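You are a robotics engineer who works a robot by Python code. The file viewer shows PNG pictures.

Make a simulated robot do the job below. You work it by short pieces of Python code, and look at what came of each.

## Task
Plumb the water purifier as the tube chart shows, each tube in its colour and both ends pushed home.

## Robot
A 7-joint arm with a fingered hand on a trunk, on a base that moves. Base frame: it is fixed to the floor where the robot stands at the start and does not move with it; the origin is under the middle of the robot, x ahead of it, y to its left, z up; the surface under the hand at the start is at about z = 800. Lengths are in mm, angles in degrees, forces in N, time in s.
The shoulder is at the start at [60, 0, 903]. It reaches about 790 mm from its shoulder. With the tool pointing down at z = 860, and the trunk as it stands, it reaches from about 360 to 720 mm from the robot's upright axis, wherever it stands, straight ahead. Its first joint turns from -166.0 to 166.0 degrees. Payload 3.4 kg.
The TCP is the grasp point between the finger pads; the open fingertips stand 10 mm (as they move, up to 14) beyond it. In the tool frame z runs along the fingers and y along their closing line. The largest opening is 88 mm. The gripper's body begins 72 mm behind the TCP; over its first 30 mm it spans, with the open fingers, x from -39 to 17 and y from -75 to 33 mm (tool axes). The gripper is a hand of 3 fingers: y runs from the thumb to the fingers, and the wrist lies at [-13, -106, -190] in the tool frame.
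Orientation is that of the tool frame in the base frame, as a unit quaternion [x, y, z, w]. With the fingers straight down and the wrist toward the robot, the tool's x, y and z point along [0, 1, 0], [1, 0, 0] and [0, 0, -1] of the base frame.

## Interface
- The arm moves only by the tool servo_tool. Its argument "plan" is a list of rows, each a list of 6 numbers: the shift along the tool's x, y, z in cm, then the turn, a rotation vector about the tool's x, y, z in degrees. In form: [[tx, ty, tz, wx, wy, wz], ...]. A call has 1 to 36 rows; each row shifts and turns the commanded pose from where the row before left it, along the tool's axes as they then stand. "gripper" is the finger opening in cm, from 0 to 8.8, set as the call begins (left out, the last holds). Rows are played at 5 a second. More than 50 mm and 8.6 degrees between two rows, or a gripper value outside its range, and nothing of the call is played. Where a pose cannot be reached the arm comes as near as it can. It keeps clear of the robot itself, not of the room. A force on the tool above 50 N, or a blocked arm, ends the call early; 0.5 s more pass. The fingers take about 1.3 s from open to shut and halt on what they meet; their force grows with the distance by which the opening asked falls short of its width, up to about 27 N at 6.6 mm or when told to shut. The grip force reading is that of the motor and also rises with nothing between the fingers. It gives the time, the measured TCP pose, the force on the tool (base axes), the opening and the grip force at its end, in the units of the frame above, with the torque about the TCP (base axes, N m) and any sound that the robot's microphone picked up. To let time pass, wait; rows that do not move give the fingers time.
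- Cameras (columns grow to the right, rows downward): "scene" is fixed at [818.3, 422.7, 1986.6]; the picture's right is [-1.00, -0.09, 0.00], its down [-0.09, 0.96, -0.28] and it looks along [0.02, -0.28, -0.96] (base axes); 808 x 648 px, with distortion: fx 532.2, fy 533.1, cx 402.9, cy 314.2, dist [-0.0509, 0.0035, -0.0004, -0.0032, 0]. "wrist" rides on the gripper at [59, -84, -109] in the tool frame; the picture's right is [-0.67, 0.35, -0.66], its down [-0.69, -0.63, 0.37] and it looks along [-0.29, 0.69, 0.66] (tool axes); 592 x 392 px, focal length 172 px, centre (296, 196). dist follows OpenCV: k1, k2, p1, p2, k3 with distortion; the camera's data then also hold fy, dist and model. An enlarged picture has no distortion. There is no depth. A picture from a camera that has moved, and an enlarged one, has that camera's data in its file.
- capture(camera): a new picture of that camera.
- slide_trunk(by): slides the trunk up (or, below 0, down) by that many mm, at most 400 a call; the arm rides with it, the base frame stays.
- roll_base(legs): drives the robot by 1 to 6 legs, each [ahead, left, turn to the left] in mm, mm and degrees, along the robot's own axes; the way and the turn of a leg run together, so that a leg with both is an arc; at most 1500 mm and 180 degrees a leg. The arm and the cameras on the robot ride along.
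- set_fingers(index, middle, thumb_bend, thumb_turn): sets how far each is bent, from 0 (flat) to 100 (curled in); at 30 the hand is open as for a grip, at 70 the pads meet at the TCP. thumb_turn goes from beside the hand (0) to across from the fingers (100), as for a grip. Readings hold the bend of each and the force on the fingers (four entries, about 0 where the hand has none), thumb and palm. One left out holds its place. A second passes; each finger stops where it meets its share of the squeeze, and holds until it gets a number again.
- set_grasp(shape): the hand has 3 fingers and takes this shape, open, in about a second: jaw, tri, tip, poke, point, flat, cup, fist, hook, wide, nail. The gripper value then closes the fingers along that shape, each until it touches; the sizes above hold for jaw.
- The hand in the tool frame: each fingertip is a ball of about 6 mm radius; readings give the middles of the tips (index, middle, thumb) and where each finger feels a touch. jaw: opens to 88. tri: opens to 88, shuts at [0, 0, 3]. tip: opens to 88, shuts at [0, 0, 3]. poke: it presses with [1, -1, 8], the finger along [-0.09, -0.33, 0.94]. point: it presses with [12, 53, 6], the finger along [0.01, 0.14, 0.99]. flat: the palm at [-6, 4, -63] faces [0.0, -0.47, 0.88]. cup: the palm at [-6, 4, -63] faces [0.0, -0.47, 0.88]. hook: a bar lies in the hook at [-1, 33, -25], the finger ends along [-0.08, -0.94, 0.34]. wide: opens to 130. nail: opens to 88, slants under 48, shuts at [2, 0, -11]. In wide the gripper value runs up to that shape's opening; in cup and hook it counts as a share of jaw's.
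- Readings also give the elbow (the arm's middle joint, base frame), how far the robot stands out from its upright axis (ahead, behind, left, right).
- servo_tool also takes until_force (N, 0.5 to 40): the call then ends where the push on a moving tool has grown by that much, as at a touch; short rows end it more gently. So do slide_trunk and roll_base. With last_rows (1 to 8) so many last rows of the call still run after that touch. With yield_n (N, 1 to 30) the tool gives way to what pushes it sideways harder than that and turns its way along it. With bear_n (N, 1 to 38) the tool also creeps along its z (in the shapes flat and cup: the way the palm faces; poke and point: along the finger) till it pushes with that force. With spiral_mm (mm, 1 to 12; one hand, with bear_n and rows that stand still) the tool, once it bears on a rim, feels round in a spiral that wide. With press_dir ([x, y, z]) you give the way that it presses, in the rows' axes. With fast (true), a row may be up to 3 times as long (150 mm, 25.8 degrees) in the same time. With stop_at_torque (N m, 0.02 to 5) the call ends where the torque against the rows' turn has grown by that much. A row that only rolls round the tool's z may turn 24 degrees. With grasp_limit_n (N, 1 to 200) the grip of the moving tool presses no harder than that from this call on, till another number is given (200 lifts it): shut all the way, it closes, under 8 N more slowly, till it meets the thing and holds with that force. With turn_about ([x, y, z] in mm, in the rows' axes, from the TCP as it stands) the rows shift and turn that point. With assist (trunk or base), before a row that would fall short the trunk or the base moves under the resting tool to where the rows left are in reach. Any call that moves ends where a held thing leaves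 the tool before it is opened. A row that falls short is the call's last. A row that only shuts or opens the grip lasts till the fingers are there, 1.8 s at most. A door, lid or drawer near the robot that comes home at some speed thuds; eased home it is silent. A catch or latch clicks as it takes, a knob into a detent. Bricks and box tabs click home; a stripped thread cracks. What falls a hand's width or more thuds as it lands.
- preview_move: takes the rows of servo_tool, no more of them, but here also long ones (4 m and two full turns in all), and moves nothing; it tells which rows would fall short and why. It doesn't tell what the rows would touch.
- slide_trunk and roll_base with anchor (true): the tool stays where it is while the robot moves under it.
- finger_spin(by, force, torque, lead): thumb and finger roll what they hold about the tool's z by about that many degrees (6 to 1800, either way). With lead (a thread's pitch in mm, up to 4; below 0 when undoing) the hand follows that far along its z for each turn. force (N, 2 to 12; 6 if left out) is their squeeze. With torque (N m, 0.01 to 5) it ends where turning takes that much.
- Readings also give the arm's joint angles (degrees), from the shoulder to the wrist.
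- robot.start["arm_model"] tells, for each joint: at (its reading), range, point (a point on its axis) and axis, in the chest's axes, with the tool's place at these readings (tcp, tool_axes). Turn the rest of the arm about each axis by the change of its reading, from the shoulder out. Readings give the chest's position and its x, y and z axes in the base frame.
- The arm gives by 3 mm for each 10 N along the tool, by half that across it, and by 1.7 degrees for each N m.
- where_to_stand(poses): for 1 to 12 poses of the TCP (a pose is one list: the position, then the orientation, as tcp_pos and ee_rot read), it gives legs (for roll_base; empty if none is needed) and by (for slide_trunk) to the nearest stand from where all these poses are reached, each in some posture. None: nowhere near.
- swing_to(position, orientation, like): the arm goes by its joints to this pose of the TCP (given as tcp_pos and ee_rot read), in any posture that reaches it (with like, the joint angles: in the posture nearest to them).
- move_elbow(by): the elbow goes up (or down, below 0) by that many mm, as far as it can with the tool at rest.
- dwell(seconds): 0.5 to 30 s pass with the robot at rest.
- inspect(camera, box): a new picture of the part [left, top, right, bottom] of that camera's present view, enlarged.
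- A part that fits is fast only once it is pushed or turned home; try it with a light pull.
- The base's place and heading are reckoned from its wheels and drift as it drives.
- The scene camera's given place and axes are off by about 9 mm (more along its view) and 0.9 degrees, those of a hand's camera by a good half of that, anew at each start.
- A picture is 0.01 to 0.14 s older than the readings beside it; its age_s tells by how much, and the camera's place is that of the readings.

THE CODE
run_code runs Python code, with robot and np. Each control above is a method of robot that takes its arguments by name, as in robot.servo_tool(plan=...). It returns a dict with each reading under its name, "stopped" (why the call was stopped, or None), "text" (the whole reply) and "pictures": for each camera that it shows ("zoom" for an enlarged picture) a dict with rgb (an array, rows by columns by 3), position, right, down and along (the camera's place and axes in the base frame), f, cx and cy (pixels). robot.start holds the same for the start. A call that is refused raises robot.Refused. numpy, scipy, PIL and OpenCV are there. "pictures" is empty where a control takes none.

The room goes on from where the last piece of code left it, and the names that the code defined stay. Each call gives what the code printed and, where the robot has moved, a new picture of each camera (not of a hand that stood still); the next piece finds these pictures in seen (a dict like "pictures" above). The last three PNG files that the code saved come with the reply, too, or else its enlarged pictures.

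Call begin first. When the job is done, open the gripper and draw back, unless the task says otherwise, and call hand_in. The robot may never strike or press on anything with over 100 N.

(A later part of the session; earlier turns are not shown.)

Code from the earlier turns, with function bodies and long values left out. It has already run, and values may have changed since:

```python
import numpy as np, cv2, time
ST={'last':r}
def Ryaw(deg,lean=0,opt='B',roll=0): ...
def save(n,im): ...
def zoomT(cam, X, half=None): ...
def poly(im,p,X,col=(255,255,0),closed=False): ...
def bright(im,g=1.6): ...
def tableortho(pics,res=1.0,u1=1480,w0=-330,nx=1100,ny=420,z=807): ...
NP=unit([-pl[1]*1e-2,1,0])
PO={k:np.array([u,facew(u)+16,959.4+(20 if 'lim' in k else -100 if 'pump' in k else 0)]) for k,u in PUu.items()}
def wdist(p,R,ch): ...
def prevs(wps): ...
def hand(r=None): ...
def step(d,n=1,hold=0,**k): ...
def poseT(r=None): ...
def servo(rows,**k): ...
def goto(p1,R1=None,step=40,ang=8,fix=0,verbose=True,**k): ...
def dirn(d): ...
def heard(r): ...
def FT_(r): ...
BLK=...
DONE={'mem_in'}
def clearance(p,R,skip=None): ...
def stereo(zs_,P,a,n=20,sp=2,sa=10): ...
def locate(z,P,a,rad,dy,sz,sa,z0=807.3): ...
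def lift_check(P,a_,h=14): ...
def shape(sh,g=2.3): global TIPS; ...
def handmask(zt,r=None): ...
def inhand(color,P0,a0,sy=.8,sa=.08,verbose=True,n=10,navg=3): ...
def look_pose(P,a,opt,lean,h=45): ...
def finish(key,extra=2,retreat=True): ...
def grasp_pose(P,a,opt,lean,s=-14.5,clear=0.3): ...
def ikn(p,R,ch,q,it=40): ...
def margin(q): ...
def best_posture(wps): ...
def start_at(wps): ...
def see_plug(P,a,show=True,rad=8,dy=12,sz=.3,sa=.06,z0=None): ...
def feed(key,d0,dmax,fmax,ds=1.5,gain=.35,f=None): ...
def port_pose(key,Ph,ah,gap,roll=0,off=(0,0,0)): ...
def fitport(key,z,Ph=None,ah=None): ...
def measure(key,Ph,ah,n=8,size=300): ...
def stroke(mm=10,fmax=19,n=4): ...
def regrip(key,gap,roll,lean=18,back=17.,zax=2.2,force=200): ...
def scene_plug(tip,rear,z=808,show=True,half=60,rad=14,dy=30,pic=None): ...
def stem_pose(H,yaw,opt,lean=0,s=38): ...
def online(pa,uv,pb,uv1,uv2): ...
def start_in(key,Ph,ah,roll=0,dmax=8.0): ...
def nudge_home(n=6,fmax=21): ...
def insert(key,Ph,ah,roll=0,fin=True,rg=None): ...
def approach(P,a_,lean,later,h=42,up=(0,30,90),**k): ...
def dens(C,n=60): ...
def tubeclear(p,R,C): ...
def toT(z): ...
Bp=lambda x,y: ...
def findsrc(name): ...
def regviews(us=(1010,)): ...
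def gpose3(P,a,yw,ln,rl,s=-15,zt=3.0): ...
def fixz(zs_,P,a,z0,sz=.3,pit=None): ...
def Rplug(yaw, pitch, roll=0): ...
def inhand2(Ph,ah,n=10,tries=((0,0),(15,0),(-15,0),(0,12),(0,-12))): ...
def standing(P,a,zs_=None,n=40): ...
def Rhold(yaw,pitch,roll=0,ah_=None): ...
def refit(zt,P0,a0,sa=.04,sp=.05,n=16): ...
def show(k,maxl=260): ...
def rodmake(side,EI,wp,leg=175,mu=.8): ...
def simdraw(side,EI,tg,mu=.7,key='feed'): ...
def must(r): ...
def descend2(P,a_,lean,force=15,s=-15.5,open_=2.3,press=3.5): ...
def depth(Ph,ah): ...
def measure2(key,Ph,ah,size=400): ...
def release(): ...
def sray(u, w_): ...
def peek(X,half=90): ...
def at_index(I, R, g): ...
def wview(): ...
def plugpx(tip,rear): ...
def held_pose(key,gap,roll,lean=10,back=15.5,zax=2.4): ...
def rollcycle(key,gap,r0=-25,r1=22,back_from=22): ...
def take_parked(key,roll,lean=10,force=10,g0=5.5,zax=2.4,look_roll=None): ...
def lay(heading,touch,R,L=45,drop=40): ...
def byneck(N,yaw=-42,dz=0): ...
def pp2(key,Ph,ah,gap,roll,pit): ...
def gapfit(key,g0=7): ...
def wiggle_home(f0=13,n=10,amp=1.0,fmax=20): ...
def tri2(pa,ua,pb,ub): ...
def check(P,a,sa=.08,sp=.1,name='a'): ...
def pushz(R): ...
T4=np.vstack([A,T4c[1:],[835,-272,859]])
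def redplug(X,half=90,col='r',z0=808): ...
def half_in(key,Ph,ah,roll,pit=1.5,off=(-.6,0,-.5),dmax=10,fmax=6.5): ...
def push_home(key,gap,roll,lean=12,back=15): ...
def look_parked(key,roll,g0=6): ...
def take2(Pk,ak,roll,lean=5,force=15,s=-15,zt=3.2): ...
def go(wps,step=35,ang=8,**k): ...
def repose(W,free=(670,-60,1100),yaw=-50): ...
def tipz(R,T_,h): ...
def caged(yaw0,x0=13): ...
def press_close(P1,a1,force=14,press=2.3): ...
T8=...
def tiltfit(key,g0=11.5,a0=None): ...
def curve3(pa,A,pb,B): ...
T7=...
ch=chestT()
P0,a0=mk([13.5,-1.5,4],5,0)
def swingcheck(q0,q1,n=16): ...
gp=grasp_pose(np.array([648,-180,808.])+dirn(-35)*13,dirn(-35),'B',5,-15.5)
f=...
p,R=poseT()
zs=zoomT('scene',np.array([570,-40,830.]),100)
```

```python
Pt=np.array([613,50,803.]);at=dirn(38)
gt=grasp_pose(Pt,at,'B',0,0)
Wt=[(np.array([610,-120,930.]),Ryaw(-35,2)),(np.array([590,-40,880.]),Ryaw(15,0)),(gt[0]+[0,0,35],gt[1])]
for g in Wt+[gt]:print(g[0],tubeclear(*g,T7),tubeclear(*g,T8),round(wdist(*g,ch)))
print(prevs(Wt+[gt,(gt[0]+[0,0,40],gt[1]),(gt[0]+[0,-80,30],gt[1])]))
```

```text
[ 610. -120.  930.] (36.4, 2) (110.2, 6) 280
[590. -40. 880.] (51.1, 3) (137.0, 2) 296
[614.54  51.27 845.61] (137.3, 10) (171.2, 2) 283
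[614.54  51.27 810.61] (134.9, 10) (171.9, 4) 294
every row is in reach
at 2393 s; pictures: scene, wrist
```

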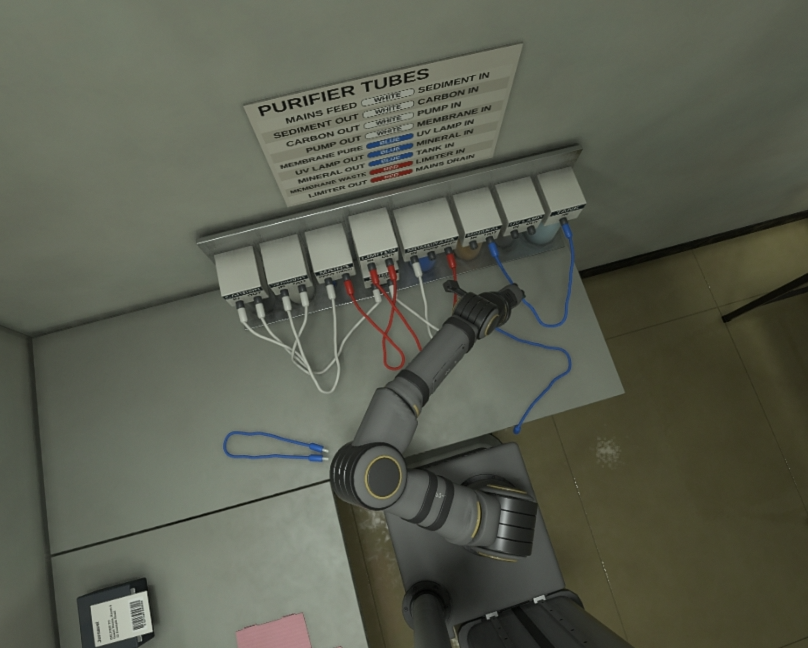

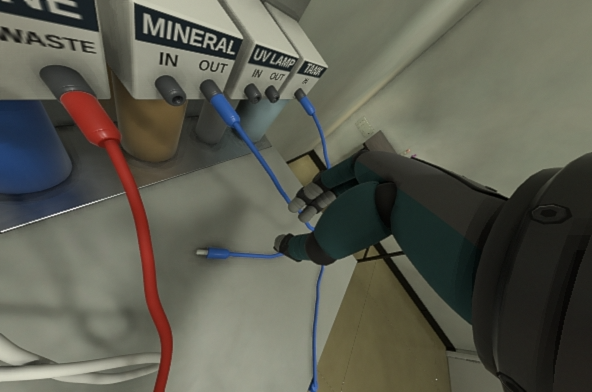

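```python
go(Wt);goto(*Wt[-1],fix=1)
z=zoomT('wrist',Pt+at*15,60);im=bright(z['rgb'],1.3).copy();poly(im,z,[Pt-at*30,Pt+at*45],(0,255,0));save('a',im)
```

```text
goto [614.34  51.07 845.64] err [-0.21 -0.21  0.03] 0.3 deg stop None F [-0.46 -0.35  0.1 ] q [136.4, 59.4, 65.3, 135.9, -32.3, 35.7, -85.8] elb [ 610.  363. 1223.]
at 2400 s; pictures: scene, wrist, a.png
```

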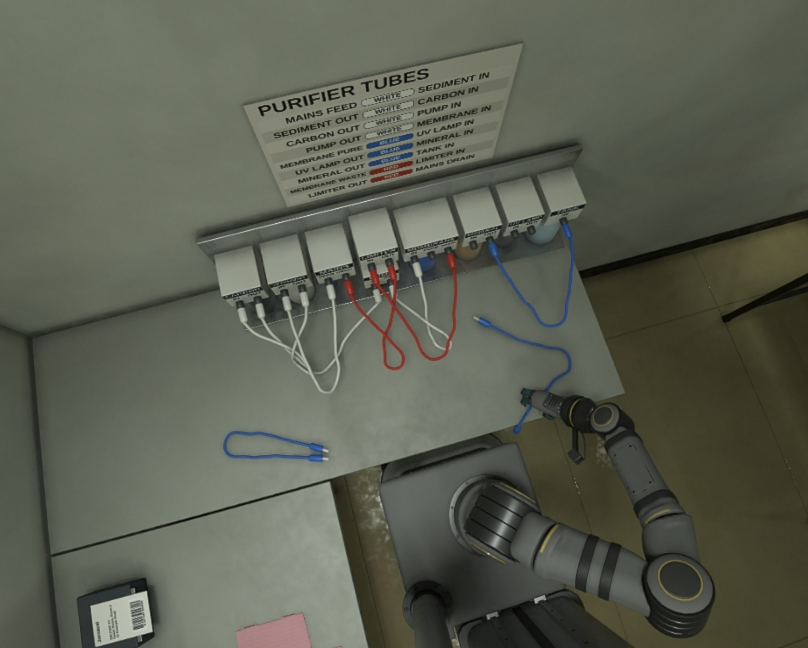

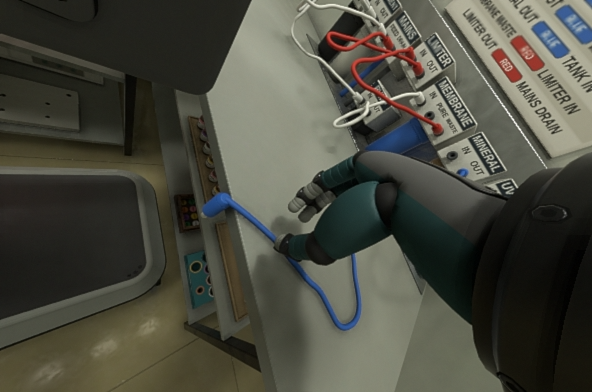

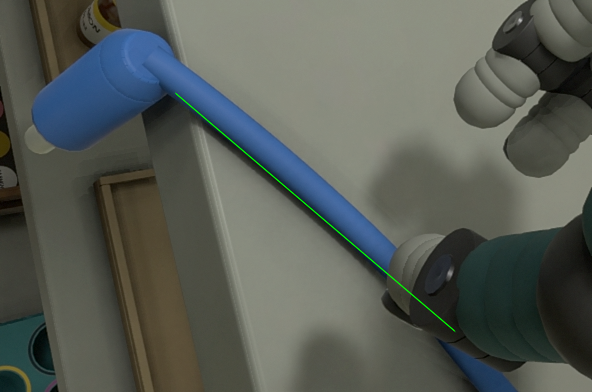

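```python
descend2(Pt+gt[1][:,1]*2,at,0,force=14,s=0,open_=2.2,press=2.0)
r=servo([[0]*6]*3);hand()
p,R=poseT();go([(p+[0,0,12],R)],step=4);hand()
save('a',peek(Pt+at*15,60))
```

```text
down at [ 0.2   0.14 -0.86] [-0.36 -0.4   2.8 ] [0.1, 0.1, 0.0, 0.1, 2.9, 0.0] [None, None, [2.8, -21.0, 10.5]]
w 0.0 ff 14.0 [0.1, 0.0, 0.0, 0.0, 0.0, 0.0] tips [[4.8, 1.7, 3.0], [-9.3, 3.4, 5.0], [-0.7, -8.0, 4.1]] touch None F [-0.31 -0.52  9.  ] stop None []
w 0.0 ff 14.0 [0.0, 0.0, 0.0, 0.0, 0.1, 0.1] tips [[5.1, -5.0, 0.7], [-10.3, 3.5, 5.3], [-2.1, -6.0, 3.1]] touch None F [0.7  1.77 8.4 ] stop None []
w 0.0 ff 14.2 [0.0, 0.0, 0.0, 0.0, 0.0, 0.1] tips [[5.0, -2.1, 1.4], [-10.0, -1.6, 2.6], [-1.8, -1.0, 2.2]] touch None F [ 0.34 -0.24 -0.5 ] stop None []
at 2408 s; pictures: scene, wrist, a.png
```

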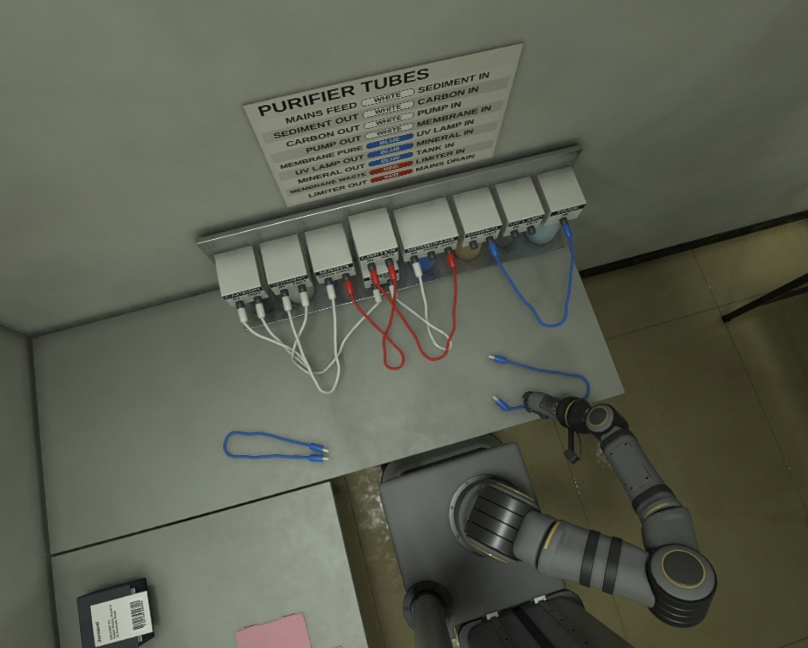

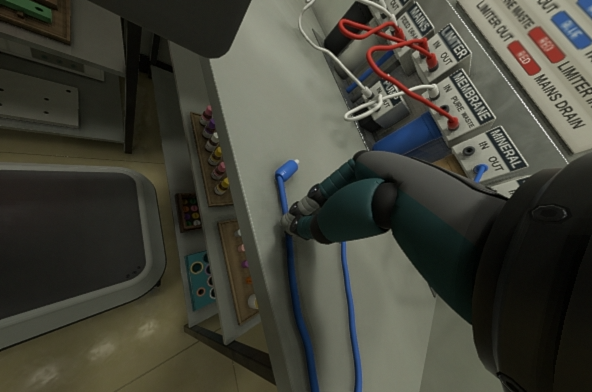

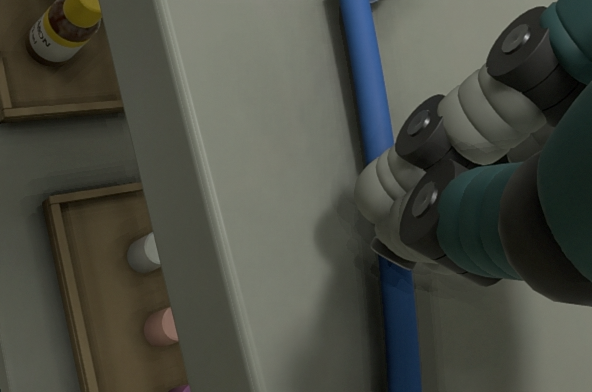

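```python
p,R=poseT();go([(p+[0,0,60],R),(np.array([560,30,950.]),R)],gripper=2.4)
zs=zoomT('scene',np.array([600,-20,810.]),80);save('c',tableortho([zs],res=.6,u1=800,w0=-200,nx=450,ny=320))
```

```text
at 2411 s; pictures: scene, wrist, c.png
```

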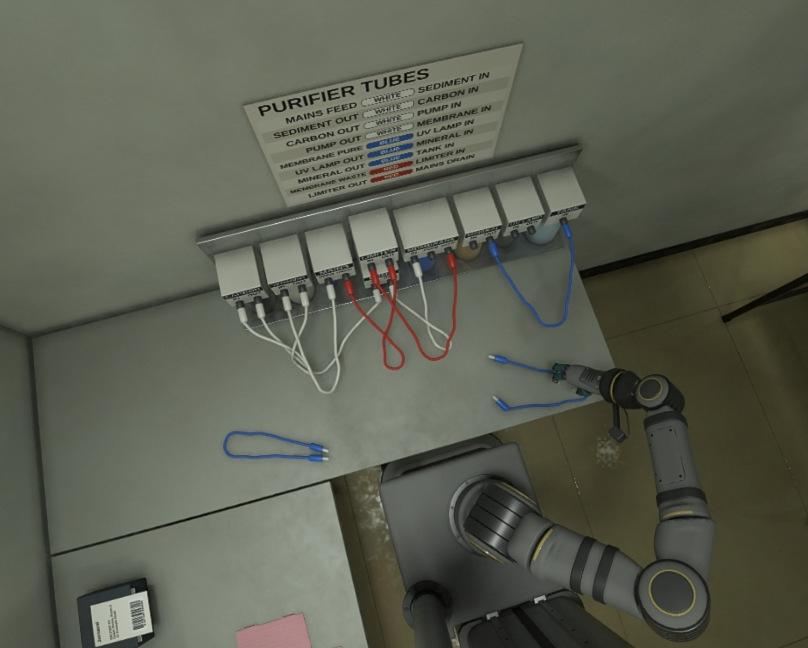

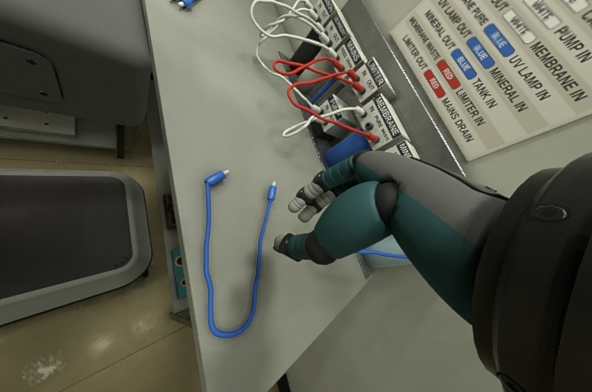

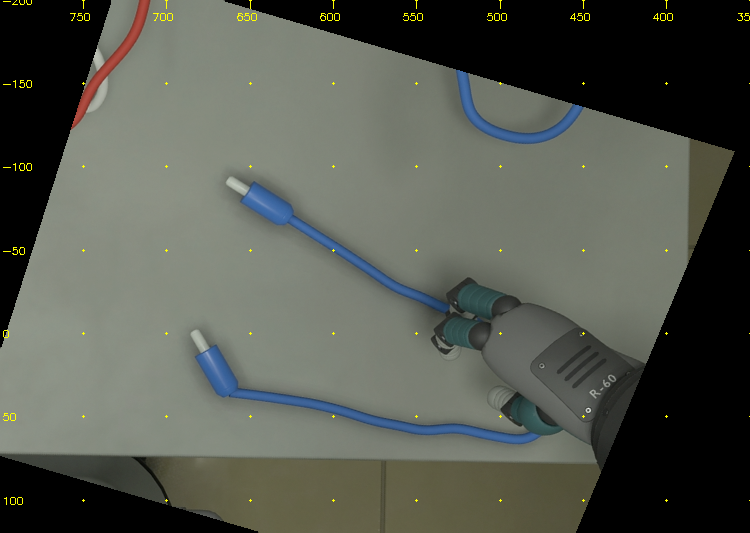

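```python
P=np.array([651,-85,807.5]);a_=dirn(-32)
gp=grasp_pose(P,a_,'B',5,-15.5);lp=look_pose(P,a_,'B',5)
Wa=[(np.array([590,-50,900.]),Ryaw(5,3)),lp]
Wc=[(np.array([643,-135,850.]),Ryaw(-45,4)),(np.array([640,-185,925.]),Ryaw(-68,4)),(np.array([595,-215,980.]),Ryaw(-85,4)),(np.array([520,-245,975.]),Ryaw(-91,4)),port_pose('uv_out',P0,a0,8,0)]
for g in Wa+[gp]+Wc:print(g[0],tubeclear(*g,T7),tubeclear(*g,T8),round(wdist(*g,ch)),clearance(*g)[:1])
print(prevs(Wa+[gp]+Wc))
```

```text
[590. -50. 900.] (48.1, 3) (138.6, 2) 291 [(99.5, 'table', 1)]
[616.85 -63.62 856.06] (47.2, 5) (119.3, 17) 233 [(55.3, 'table', 6)]
[639.36 -77.59 811.06] (60.5, 10) (73.6, 17) 247 [(10.3, 'table', 6)]
[ 643. -135.  850.] (38.6, 5) (59.3, 8) 285 [(49.4, 'table', 1)]
[ 640. -185.  925.] (17.1, 2) (44.9, 7) 347 [(54.1, 'min_out', 4)]
[ 595. -215.  980.] (36.9, 6) (91.3, 7) 416 [(46.3, 'min_out', 0)]
[ 520. -245.  975.] (52.5, 1) (142.2, 13) 476 [(43.8, 'uv_out', 0)]
[ 513.7  -262.69  962.54] (43.3, 3) (136.8, 13) 489 [(25.5, 'uv_out', 0)]
every row is in reach
at 2411 s; pictures: scene, wrist
```

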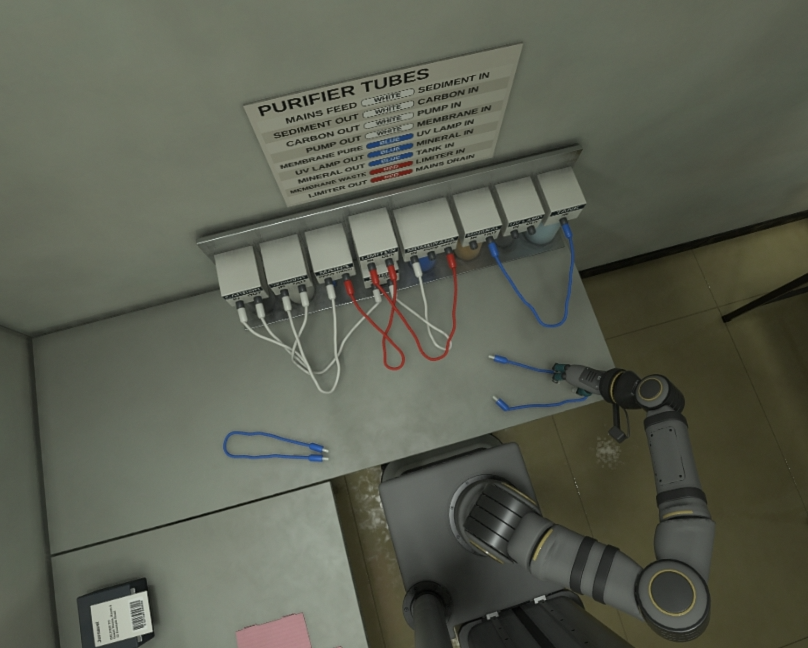

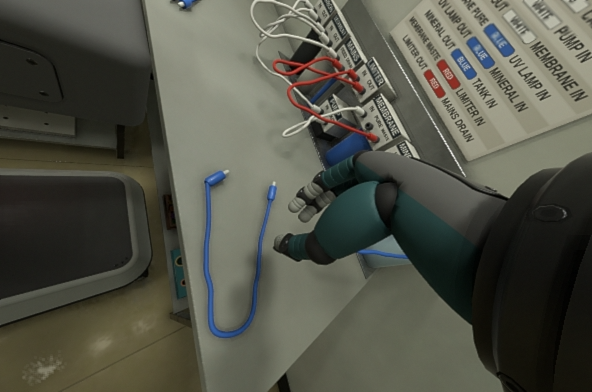

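```python
lp=(gp[0]+[0,0,38]-a_*10,gp[1])
go([Wa[0],lp]);goto(*lp,fix=1)
P,a_,zz=see_plug(P,a_)
if ST['score']>.6:
    descend2(P,a_,5,force=15,s=-15.5,open_=2.4,press=2.5)
    p,R=poseT();Ph,ah=check(p+R@P0,R@a0);print(ST['last']['joint angles'])
```

```text
goto [630.84 -72.46 848.8 ] err [-0.05 -0.17 -0.26] 0.2 deg stop None F [-0.26  0.43  0.2 ] q [83.6, 31.7, 45.6, 146.6, 14.8, -28.2, -32.1] elb [ 640.  176. 1313.]
plug [654.21 -85.85 807.26] yaw -33.0 pitch -0.4 score 0.90/154 moved [ 3.21 -0.85 -0.24]
down at [ 0.49 -0.07 -2.28] [1.21 0.08 5.9 ] [0.1, 0.7, 0.1, 0.0, 5.4, 0.1] [None, [-12.1, 16.9, 10.4], [-2.9, -20.3, 10.1]]
w 7.7 ff 15.1 [8.1, 3.4, 0.0, 0.1, 17.9, 0.1] tips [[5.3, 8.2, 3.5], [-8.7, 9.6, 3.0], [0.0, -14.4, 3.0]] touch [[4.5, 5.3, 3.2], [-9.0, 5.0, 3.0], [-0.3, -12.6, 6.0]] F [1.78 1.23 6.7 ] stop None []
refit P [13.8  -3.36  4.73] pitch 6.1 yaw -0.8 tip [27.52 -3.56  6.2 ] y0 -2.8 score 0.87
depth [0.3, -0.7, 0.3] touch dz [-0.3, 0.0, 3.0]
[76.3, 42.6, 39.5, 144.2, 14.6, -37.6, -33.9]
at 2421 s; pictures: scene, wrist, look.png, a.png
```

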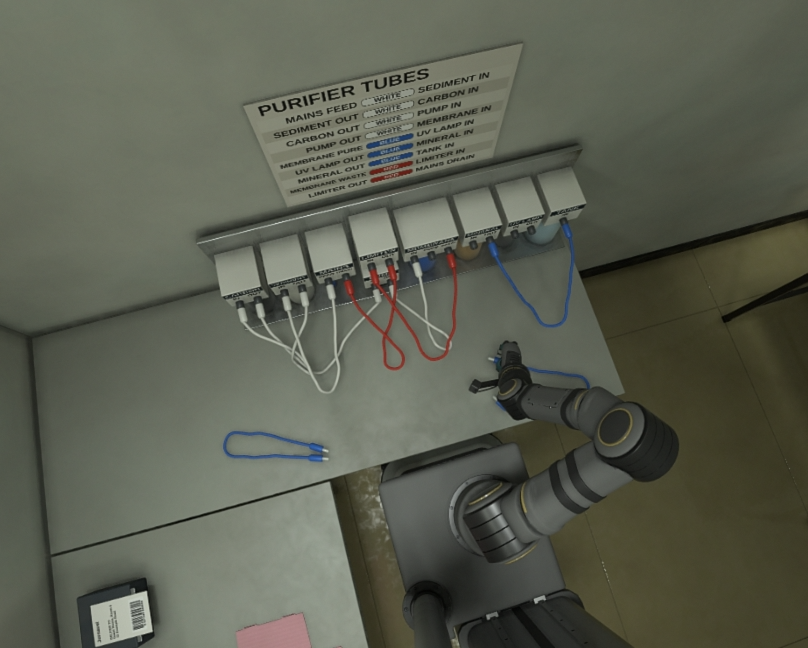

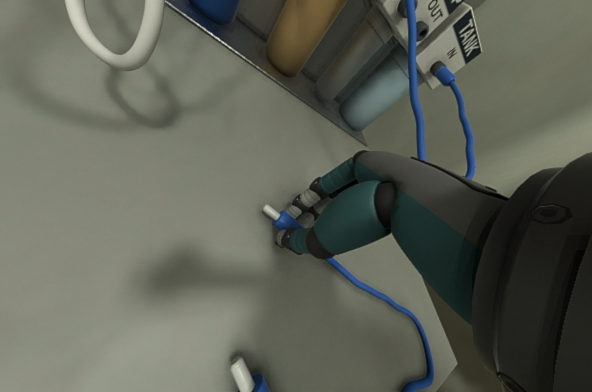

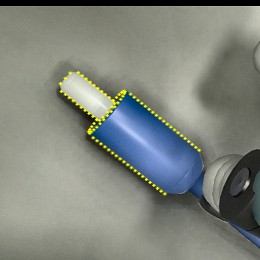

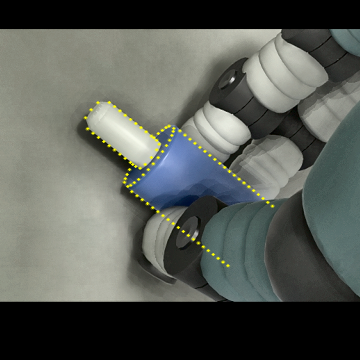

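```python
p,R=poseT();go([(p+[0,0,10],R)],step=5);hand()
print(prevs(Wc))
go(Wc[:2],step=20,ang=6);hand()
p,R=poseT();Ph,ah=check(p+R@Ph,R@ah)
```

```text
w 7.2 ff 15.3 [10.7, 4.4, 0.0, 0.1, 15.1, 0.0] tips [[3.0, 8.2, 4.2], [-9.7, 9.5, 3.0], [0.4, -12.8, 3.7]] touch [[3.3, 5.0, 2.8], [-10.2, 5.0, 1.7], [0.6, -10.7, 2.7]] F [-0.19  1.15 -0.1 ] stop None []
every row is in reach
w 6.3 ff 14.8 [9.9, 5.3, 0.0, 0.0, 15.1, 0.0] tips [[5.1, 8.2, 3.5], [-9.7, 9.5, 3.0], [0.4, -12.8, 3.7]] touch [[5.3, 5.1, 3.2], [-10.2, 5.0, 2.5], [-0.2, -9.7, 3.1]] F [-0.99  0.5   0.2 ] stop None []
refit P [12.82 -2.09  5.09] pitch 3.3 yaw -0.8 tip [26.6  -2.28  5.89] y0 -2.1 score 0.77
depth [1.1, 0.8, 0.7] touch dz [-0.3, -0.5, -0.6]
at 2426 s; pictures: scene, wrist, a.png
```

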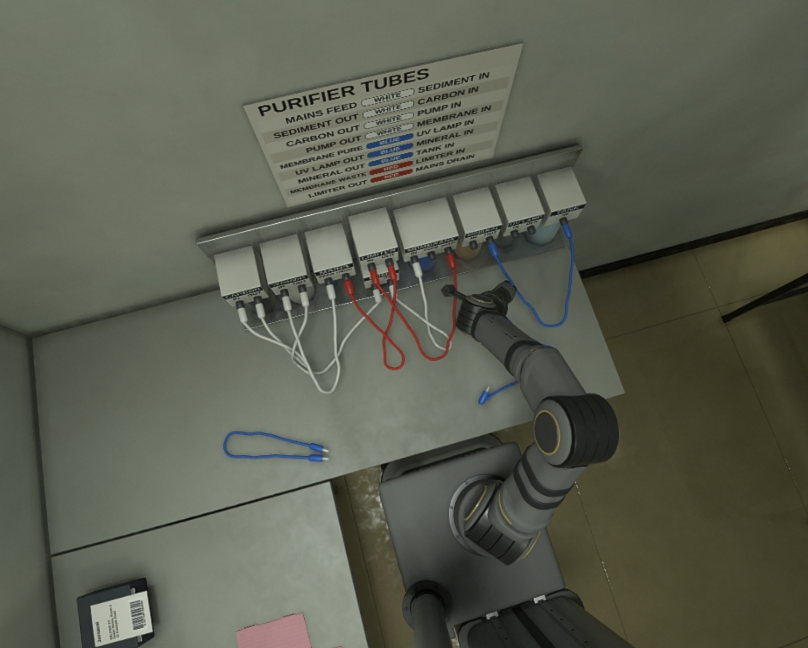

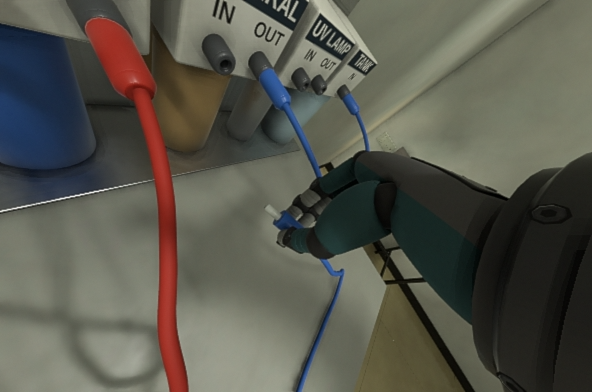

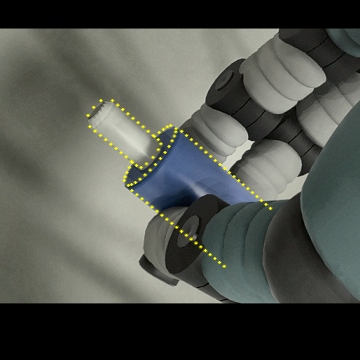

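```python
key='uv_out';roll=0
go(Wc[2:4]+[port_pose(key,Ph,ah,8,roll)],step=20,ang=6);hand()
Ph,ah,im=measure2(key,Ph,ah);save('a',im)
```

```text
w 6.3 ff 14.9 [10.0, 5.4, 0.0, 0.0, 15.3, 0.1] tips [[5.1, 8.2, 3.5], [-9.7, 9.5, 3.0], [0.4, -12.8, 3.7]] touch [[4.8, 5.3, 3.2], [-10.7, 5.2, 3.5], [-0.1, -10.3, 3.3]] F [-0.8  -0.11  0.4 ] stop None []
refit P [12.99 -2.21  4.67] pitch 2.3 yaw -1.0 tip [26.78 -2.46  5.23] y0 -2.1 score 0.84
port [ 0.59  0.88 -0.28] (37, 50) | tip-port u -0.8 gap 4.0 z 0.8 axis [-0.01 -1.    0.02] depth [0.9, 0.8, 0.5]
at 2430 s; pictures: scene, wrist, a.png
```

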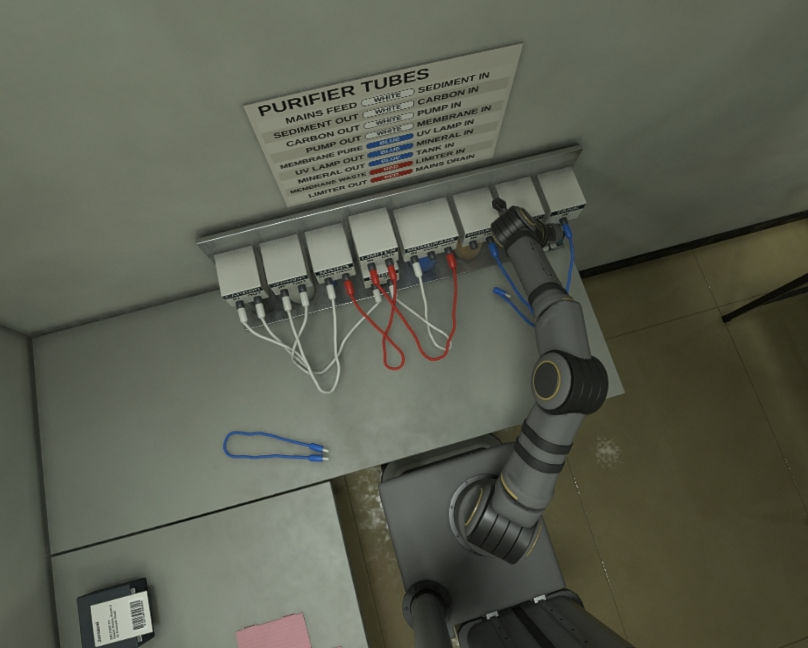

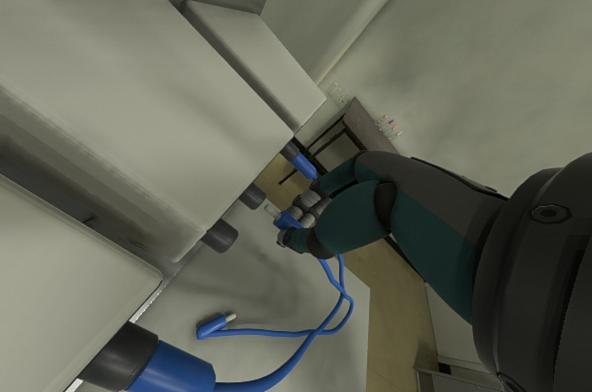

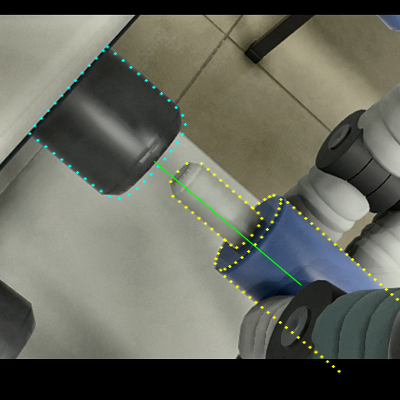

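```python
d,f=half_in(key,Ph,ah,roll,pit=2,dmax=12,fmax=8)
save('a',peek(PO[key]+NP*10,40))
```

```text
0.2:0(-0,0) 2.4:0(0,-0) 4.6:2(1,-0) 6.8:2(1,-1) 9.0:4(1,-0) 11.2:5(0,-0) 13.4:5(-0,-0) lat [ 0.31 -0.18]
w 6.7 ff 14.7 [11.2, 4.8, 0.1, 0.1, 15.8, 0.0] tips [[2.0, 8.6, 3.0], [-10.0, 9.4, 3.7], [-3.4, -13.3, 2.5]] touch [[1.4, 5.3, 2.1], [-9.9, 5.5, 3.0], [-3.2, -10.3, 2.9]] F [0.29 6.98 0.5 ] stop None []
at 2440 s; pictures: scene, wrist, a.png
```

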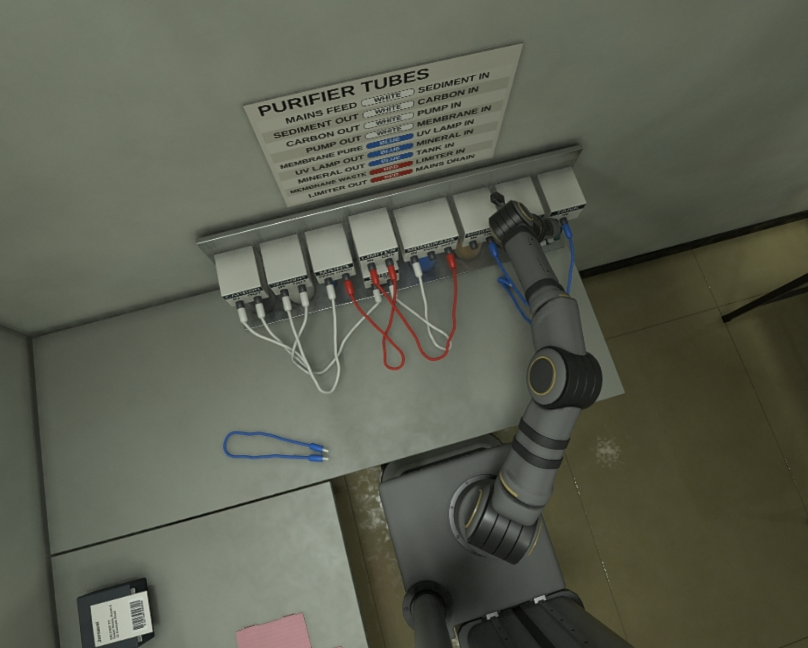

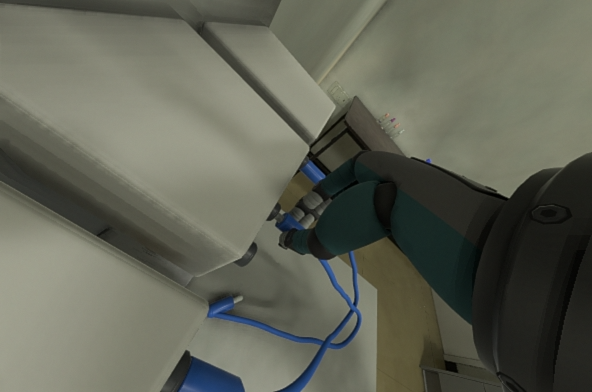

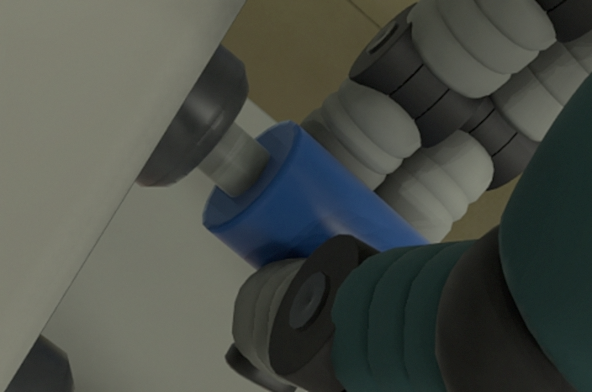

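```python
ok=push_home(key,6.0,roll);print(ok,len(DONE))
```

```text
w 9.3 ff 25.3 [14.7, 7.3, 0.0, 0.1, 22.5, 0.0] tips [[5.2, 9.6, 3.5], [-10.3, 11.2, 3.6], [0.2, -10.7, 1.8]] touch [[4.4, 6.5, 2.8], [-10.1, 6.8, 3.0], [0.5, -7.3, 1.7]] F [ 0.3  -0.87  0.2 ] stop None []
push [1.01 5.98 0.3 ] [] []
   0 [0.11 8.95 0.32] [] [  4.2 -10.3  -2.1]
   1 [ 0.98 12.83 -0.88] [] [  4.2 -10.3  -2.4]
   2 [ 1.98 15.97 -0.08] [] [ 4.  -9.  -2.4]
   3 [ 2.01 14.98  2.64] [] [  3.1 -10.2  -2.4]
   4 [ 1.06 15.39  1.91] [] [  3.1 -10.2  -1.7]
   5 [ 1.43 11.81  1.15] ['heard: snap'] [  3.1 -10.2  -1. ]
w 8.7 ff 24.7 [15.7, 7.1, 0.0, 0.0, 24.1, 0.0] tips [[3.1, 8.6, 3.1], [-10.2, 10.4, 2.8], [-1.0, -11.5, 1.8]] touch [[3.7, 6.6, 3.5], [-9.8, 6.1, 2.8], [-0.8, -8.3, 1.3]] F [ 3.04 12.02  0.5 ] stop None []
snap True
press/pull [12.8, 16.4, '|', 4.3, 0.9, -1.6, -4.2, '|', 0.1] FAST []
True 15
at 2464 s; pictures: scene, wrist, a.png, b.png
```

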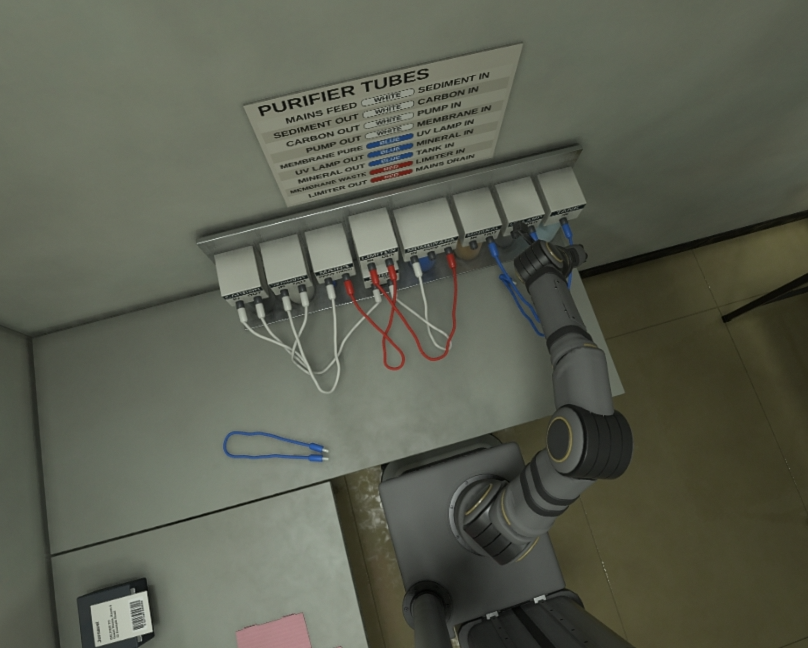

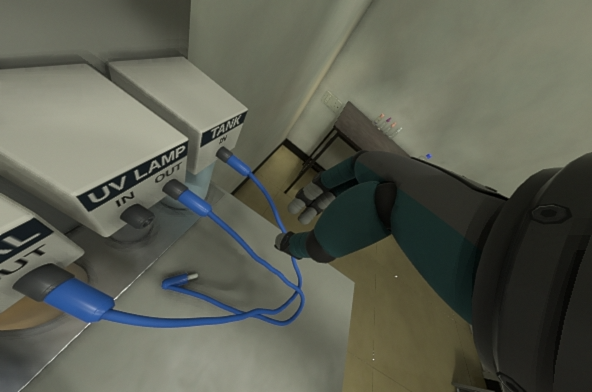

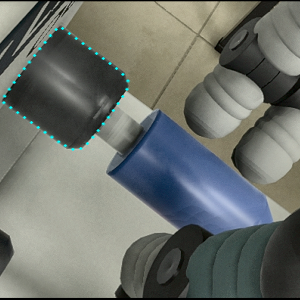

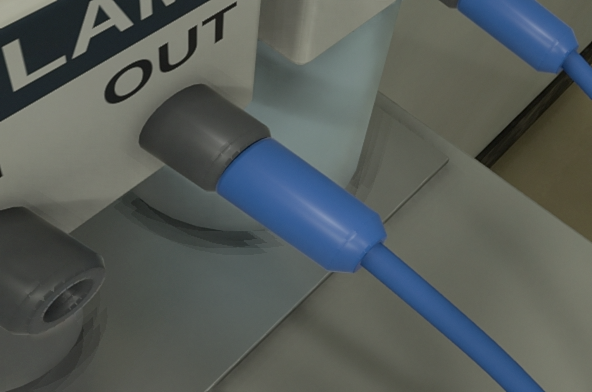

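```python
z1=zoomT('wrist',np.array([565,-210,830.]),90);save('a',bright(z1['rgb'],1.3))
p,R=poseT();go([(np.array([600,-150,1040.]),R),(np.array([700,-140,1040.]),R)])
z2=zoomT('wrist',np.array([565,-200,840.]),80);save('b',bright(z2['rgb'],1.3))
zs=zoomT('scene',np.array([550,-190,850.]),67);save('c',bright(zs['rgb'],1.4))
```

```text
at 2466 s; pictures: scene, wrist, a.png, b.png, c.png
```

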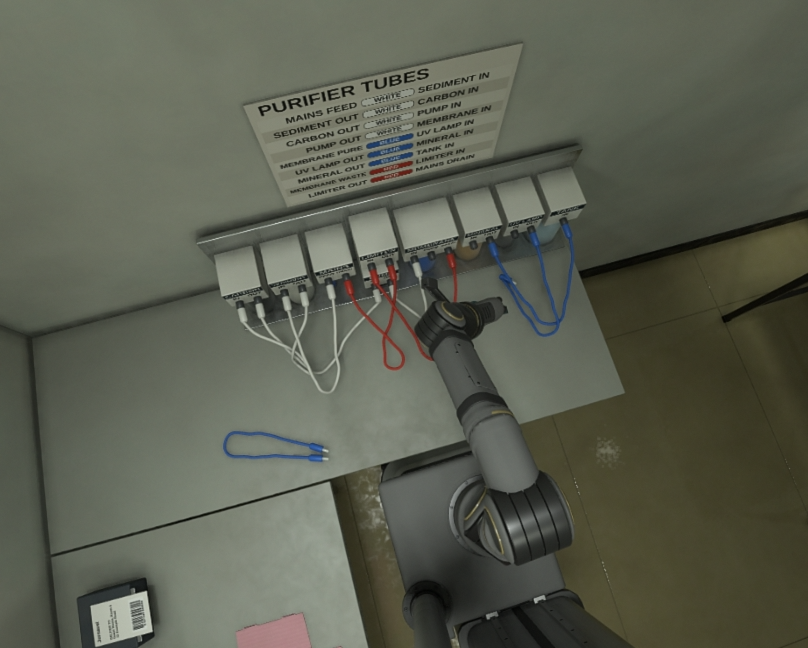

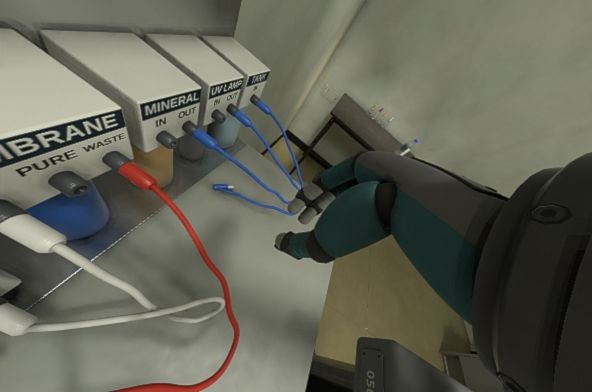

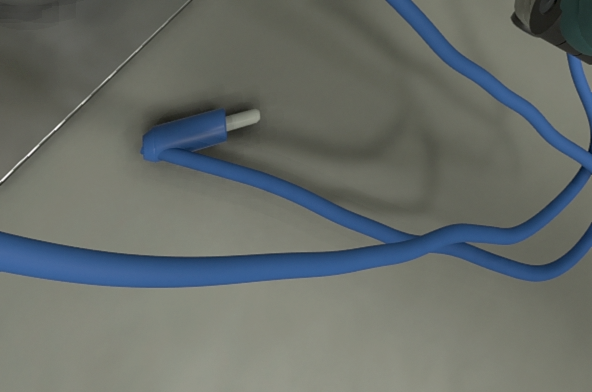

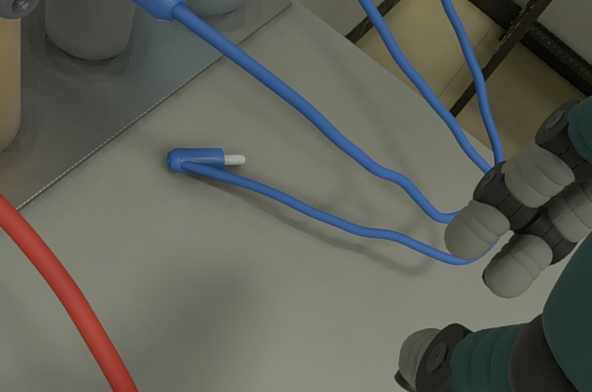

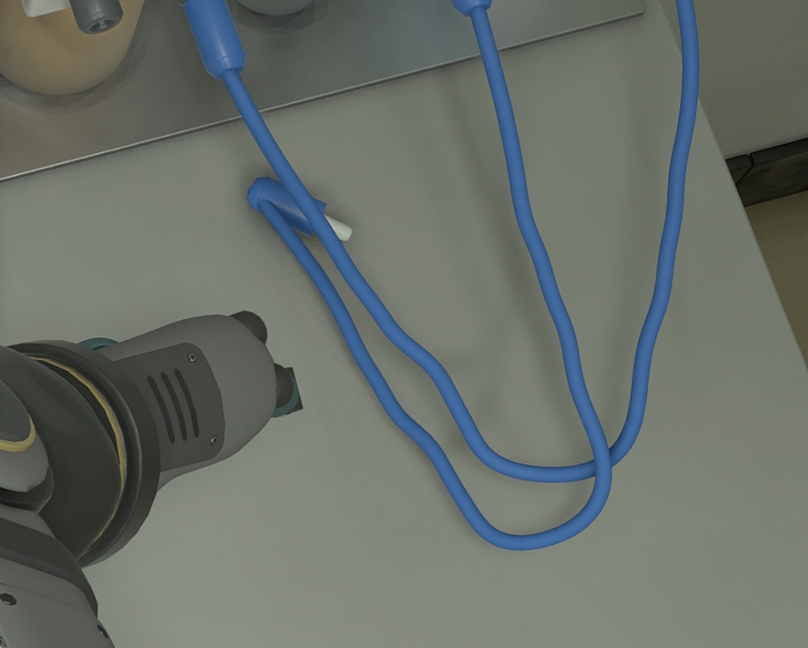

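```python
A=[(262,203),(285,232),(320,278),(355,350),(395,412),(430,447),(460,502),(490,535),(520,543)]
B=[(183,165),(230,178),(290,203),(345,227),(392,236),(430,253),(460,260),(485,250),(497,238)]
S6=curve3(zs,A,z2,B);print(S6)
B1_=[(158,155),(210,165),(270,183),(340,215),(400,238),(460,246),(500,264),(540,273),(570,262),(591,238)]
print(curve3(zs,A+[(570,530),(598,497)],z1,B1_))
print(curve3(zs,[(482,15),(505,120),(522,215),(560,310),(580,395),(598,440)],z1,[(395,0),(440,45),(470,68),(520,105),(555,143),(591,165)]))
print(curve3(zs,[(232,80),(290,180),(345,265),(400,340),(440,375),(490,455),(550,474),(620,447)],z1,[(0,250),(150,272),(300,266),(400,250),(460,232),(510,236),(550,212),(588,172)]))
Pq,aq=stereo([z1,z2],np.array([547,-248,807.5]),dirn(135))
print(BLK)
```

```text
[[ 572.33 -263.89  811.34    0.03    0.  ]
 [ 569.34 -247.66  817.19    0.22   18.  ]
 [ 563.27 -224.48  819.75    0.4    41.  ]
 [ 564.3  -188.91  833.82    0.15   70.  ]
 [ 560.71 -158.67  842.56    0.08   99.  ]
 [ 553.94 -140.78  846.74    0.13  119.  ]
 [ 552.87 -115.61  853.95    0.01  152.  ]
 [ 548.27  -99.32  859.3     0.05  181.  ]
 [ 539.34  -92.85  861.77    0.05  199.  ]]
[[ 572.76 -263.37  812.9     0.09    6.  ]
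 [ 568.83 -248.18  815.7     0.09   28.  ]
 [ 565.12 -223.02  825.93    0.16   58.  ]
 [ 563.45 -189.52  831.03    0.09   89.  ]
 [ 559.98 -159.28  839.79    0.19  124.  ]
 [ 554.68 -140.22  849.11    0.09  148.  ]
 [ 552.33 -115.93  852.21    0.01  186.  ]
 [ 547.49  -99.81  856.7     0.16  216.  ]
 [ 540.01  -92.56  863.4     0.21  243.  ]
 [ 527.4   -90.64  873.      7.41  269.  ]
 [ 525.18  -97.34  889.05   19.81  269.  ]]
[[ 556.32 -231.78 1050.52   11.01    0.  ]
 [ 518.29 -227.51  947.69    2.      0.  ]
 [ 517.97 -196.4   930.75    0.     46.  ]
 [ 493.54 -173.98  865.88    0.01   62.  ]
 [ 501.95 -137.99  875.44    0.    103.  ]
 [ 489.17 -126.26  841.29    0.09  102.  ]]
[[ 609.92 -265.01  960.09    2.08    0.  ]
 [ 598.63 -228.66  944.93    0.04   40.  ]
 [ 584.13 -198.05  924.5     0.33   70.  ]
 [ 567.9  -170.96  902.15    0.14   99.  ]
 [ 557.22 -154.8   898.86    0.18  125.  ]
 [ 542.47 -125.65  874.72    0.16  158.  ]
 [ 523.88 -112.23  875.67    0.07  190.  ]
 [ 507.84 -111.37  892.29   12.33  209.  ]]
stereo [ 546.29 -248.15  804.91] yaw 134.4 pitch 1.0 score 0.38
[(1099, 1177, 945, 1018), (1005, 1083, 945, 1018), (910, 988, 945, 1018), (815, 893, 965, 1038), (815, 893, 845, 918), (684, 800, 945, 1018), (590, 668, 945, 1018), (495, 573, 945, 1018), (394, 484, 945, 1018)]
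at 2466 s; pictures: none, as the robot has not moved
```

```python
T7=np.array([(610,-298,959),(610,-265,958),(599,-229,945),(584,-198,925),(568,-171,904),(557,-155,895),(542,-126,877),(524,-112,877),(500,-112,886),(485,-135,905),(468,-170,928),(450,-220,950),(439,-265,959),(439,-298,959)],float)
T6s=np.array([(515,-298,959),(516,-265,958),(518,-228,948),(518,-196,931),(514,-150,905),(512,-110,885),(522,-94,872),(539,-92,862)],float)
T6w=np.array([(539,-92,862),(548,-99,858),(552,-116,853),(554,-140,848),(560,-159,841),(564,-189,832),(564,-224,823),(569,-248,816),(572,-265,811)],float)
def allclear(p,R,Cs=None):
    Cs=Cs or dict(T7=T7,T8=T8,T4=T4,T6=T6s)
    o={k:tubeclear(p,R,C) for k,C in Cs.items()};o['env']=[c for c in clearance(p,R) if c[1]!='table' or c[2] not in(0,1,6)][:1];return o
res=[]
for w_ in (-175,-195,-215):
    X=np.array([np.interp(-w_,-T6w[:,1],T6w[:,0]),w_,np.interp(-w_,-T6w[:,1],T6w[:,2])])
    for h in (-90,-75,-60,-45):
        for rl in (-35,-25,-15,0):
            for ln in (0,12,25):
                R=Ryaw(h,ln,'B',rl);p=X-R@[-2,0,-9]
                c=allclear(p,R);m=min(c[k][0] for k in('T7','T8','T4','T6'));res.append((m,w_,h,rl,ln,p.round(),c,round(wdist(p,R,ch)),(R@[0,0,-1]).round(2)))
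res.sort(key=lambda r:-r[0])
for r in res[:12]:print(r)
```

```text
(3.4, -195, -75, -35, 25, array([ 561., -202.,  824.]), {'T7': (3.4, 10), 'T8': (4.6, 16), 'T4': (27.8, 16), 'T6': (42.5, 5), 'env': [(15.1, 'table', 7)]}, 359, array([0.39, 0.54, 0.74]))
(2.9, -215, -60, -25, 25, array([ 564., -221.,  819.]), {'T7': (2.9, 9), 'T8': (14.1, 17), 'T4': (47.7, 17), 'T6': (29.9, 10), 'env': [(15.8, 'table', 7)]}, 356, array([0.12, 0.56, 0.82]))
(2.7, -215, -45, -25, 0, array([ 563., -219.,  817.]), {'T7': (2.7, 10), 'T8': (11.6, 17), 'T4': (36.5, 17), 'T6': (37.0, 10), 'env': [(17.1, 'table', 7)]}, 363, array([0.3 , 0.3 , 0.91]))
(2.4, -215, -60, -35, 25, array([ 563., -222.,  819.]), {'T7': (2.4, 10), 'T8': (16.3, 17), 'T4': (33.2, 17), 'T6': (36.8, 10), 'env': [(10.0, 'table', 7)]}, 362, array([0.24, 0.63, 0.74]))
(2.1, -215, -60, -15, 0, array([ 563., -218.,  817.]), {'T7': (2.1, 12), 'T8': (10.1, 17), 'T4': (57.5, 16), 'T6': (34.6, 10), 'env': []}, 389, array([0.22, 0.13, 0.97]))
(2.0, -215, -45, -35, 25, array([ 565., -222.,  819.]), {'T7': (2.0, 9), 'T8': (38.7, 17), 'T4': (53.2, 17), 'T6': (18.7, 14), 'env': [(10.0, 'table', 7)]}, 364, array([0.07, 0.67, 0.74]))
(1.9, -215, -75, -15, 25, array([ 564., -221.,  818.]), {'T7': (1.9, 10), 'T8': (8.5, 17), 'T4': (57.0, 16), 'T6': (32.0, 10), 'env': [(21.6, 'table', 7)]}, 367, array([0.12, 0.47, 0.88]))
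(1.7, -215, -75, -25, 25, array([ 562., -221.,  819.]), {'T7': (1.7, 10), 'T8': (7.6, 17), 'T4': (31.4, 16), 'T6': (39.7, 10), 'env': [(15.8, 'table', 7)]}, 369, array([0.26, 0.51, 0.82]))
(1.5, -175, -45, -35, 0, array([ 560., -180.,  829.]), {'T7': (1.5, 5), 'T8': (16.2, 17), 'T4': (25.5, 17), 'T6': (35.7, 5), 'env': [(22.1, 'table', 7)]}, 327, array([0.41, 0.41, 0.82]))
(1.2, -215, -75, -15, 12, array([ 563., -219.,  817.]), {'T7': (1.2, 10), 'T8': (9.6, 17), 'T4': (49.2, 16), 'T6': (34.7, 10), 'env': []}, 388, array([0.19, 0.27, 0.94]))
(1.2, -215, -60, -35, 12, array([ 562., -221.,  818.]), {'T7': (1.2, 10), 'T8': (6.0, 16), 'T4': (27.1, 16), 'T6': (44.5, 10), 'env': [(10.9, 'table', 7)]}, 369, array([0.38, 0.46, 0.8 ]))
(1.2, -215, -45, -25, 12, array([ 564., -220.,  818.]), {'T7': (1.2, 12), 'T8': (17.6, 17), 'T4': (45.6, 17), 'T6': (28.6, 10), 'env': [(16.8, 'table', 7)]}, 356, array([0.15, 0.44, 0.89]))
at 2466 s; pictures: none, as the robot has not moved
```

```python
Rr=Ryaw(-62,8,'B',-15);Xr=np.array([564,-216,825.]);pr_=Xr-Rr@[-2,0,0.5]
Wr=[(np.array([650,-170,980.]),Rr),(np.array([630,-185,900.]),Rr),(np.array([605,-200,862.]),Rr),(pr_+[12,6,24],Rr),(pr_,Rr)]
for g in Wr:print(g[0],allclear(*g),round(wdist(*g,ch)))
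Wl=[(np.array([600,-205,862.]),Ryaw(-55,8,'B',-8)),(np.array([590,-175,820.]),Ryaw(-60,5)),(np.array([605,-263,811.]),Ryaw(-48,5))]
for g in Wl:print(g[0],allclear(*g),round(wdist(*g,ch)))
print(prevs(Wr+Wl+[(np.array([640,-220,900.]),Ryaw(-60,5)),port_pose('min_in',P0,a0,8,2)]))
for rl in (-13,-5,0,5,10):
    g=port_pose('min_in',P0,a0,0,rl);print(rl,{k:tubeclear(*g,C) for k,C in dict(T7=T7,T8=T8).items()},clearance(*g,skip='min_in'))
```

```text
[ 650. -170.  980.] {'T7': (68.5, 0), 'T8': (68.8, 6), 'T4': (121.9, 6), 'T6': (121.0, 1), 'env': [(82.9, 'min_out', 0)]} 287
[ 630. -185.  900.] {'T7': (16.7, 2), 'T8': (41.9, 8), 'T4': (66.8, 17), 'T6': (77.1, 3), 'env': [(59.8, 'min_out', 2)]} 307
[ 605. -200.  862.] {'T7': (-6.4, 5), 'T8': (13.7, 17), 'T4': (46.8, 17), 'T6': (55.1, 5), 'env': [(56.2, 'min_out', 4)]} 335
[ 577.07 -211.59  849.75] {'T7': (-12.6, 9), 'T8': (-5.2, 17), 'T4': (61.4, 17), 'T6': (33.8, 10), 'env': [(49.4, 'waste', 17)]} 356
[ 565.07 -217.59  825.75] {'T7': (-1.0, 12), 'T8': (-0.0, 17), 'T4': (65.7, 17), 'T6': (27.5, 10), 'env': []} 373
[ 600. -205.  862.] {'T7': (-4.0, 9), 'T8': (22.5, 17), 'T4': (68.4, 17), 'T6': (45.1, 5), 'env': [(50.7, 'min_out', 9)]} 343
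[ 590. -175.  820.] {'T7': (-11.3, 10), 'T8': (7.7, 17), 'T4': (64.1, 17), 'T6': (34.2, 10), 'env': []} 354
[ 605. -263.  811.] {'T7': (0.3, 14), 'T8': (-6.1, 17), 'T4': (53.4, 17), 'T6': (69.1, 10), 'env': [(11.0, 'waste', 17)]} 424
every row is in reach
-13 {'T7': (8.6, 0), 'T8': (31.5, 6)} [(3.1, 'min_out', 0), (3.2, 'min_out', 1), (6.8, 'min_out', 3)]
-5 {'T7': (10.9, 0), 'T8': (29.0, 6)} [(5.1, 'min_out', 1), (5.2, 'min_out', 0), (11.8, 'min_out', 3)]
0 {'T7': (12.5, 0), 'T8': (25.8, 7)} [(6.5, 'min_out', 1), (6.8, 'min_out', 0), (15.0, 'min_out', 3)]
5 {'T7': (14.2, 0), 'T8': (22.3, 7)} [(8.0, 'min_out', 1), (8.5, 'min_out', 0), (17.0, 'waste', 7)]
10 {'T7': (16.0, 0), 'T8': (18.9, 7)} [(9.7, 'min_out', 1), (10.3, 'min_out', 0), (13.6, 'waste', 7)]
at 2466 s; pictures: scene, wrist
```

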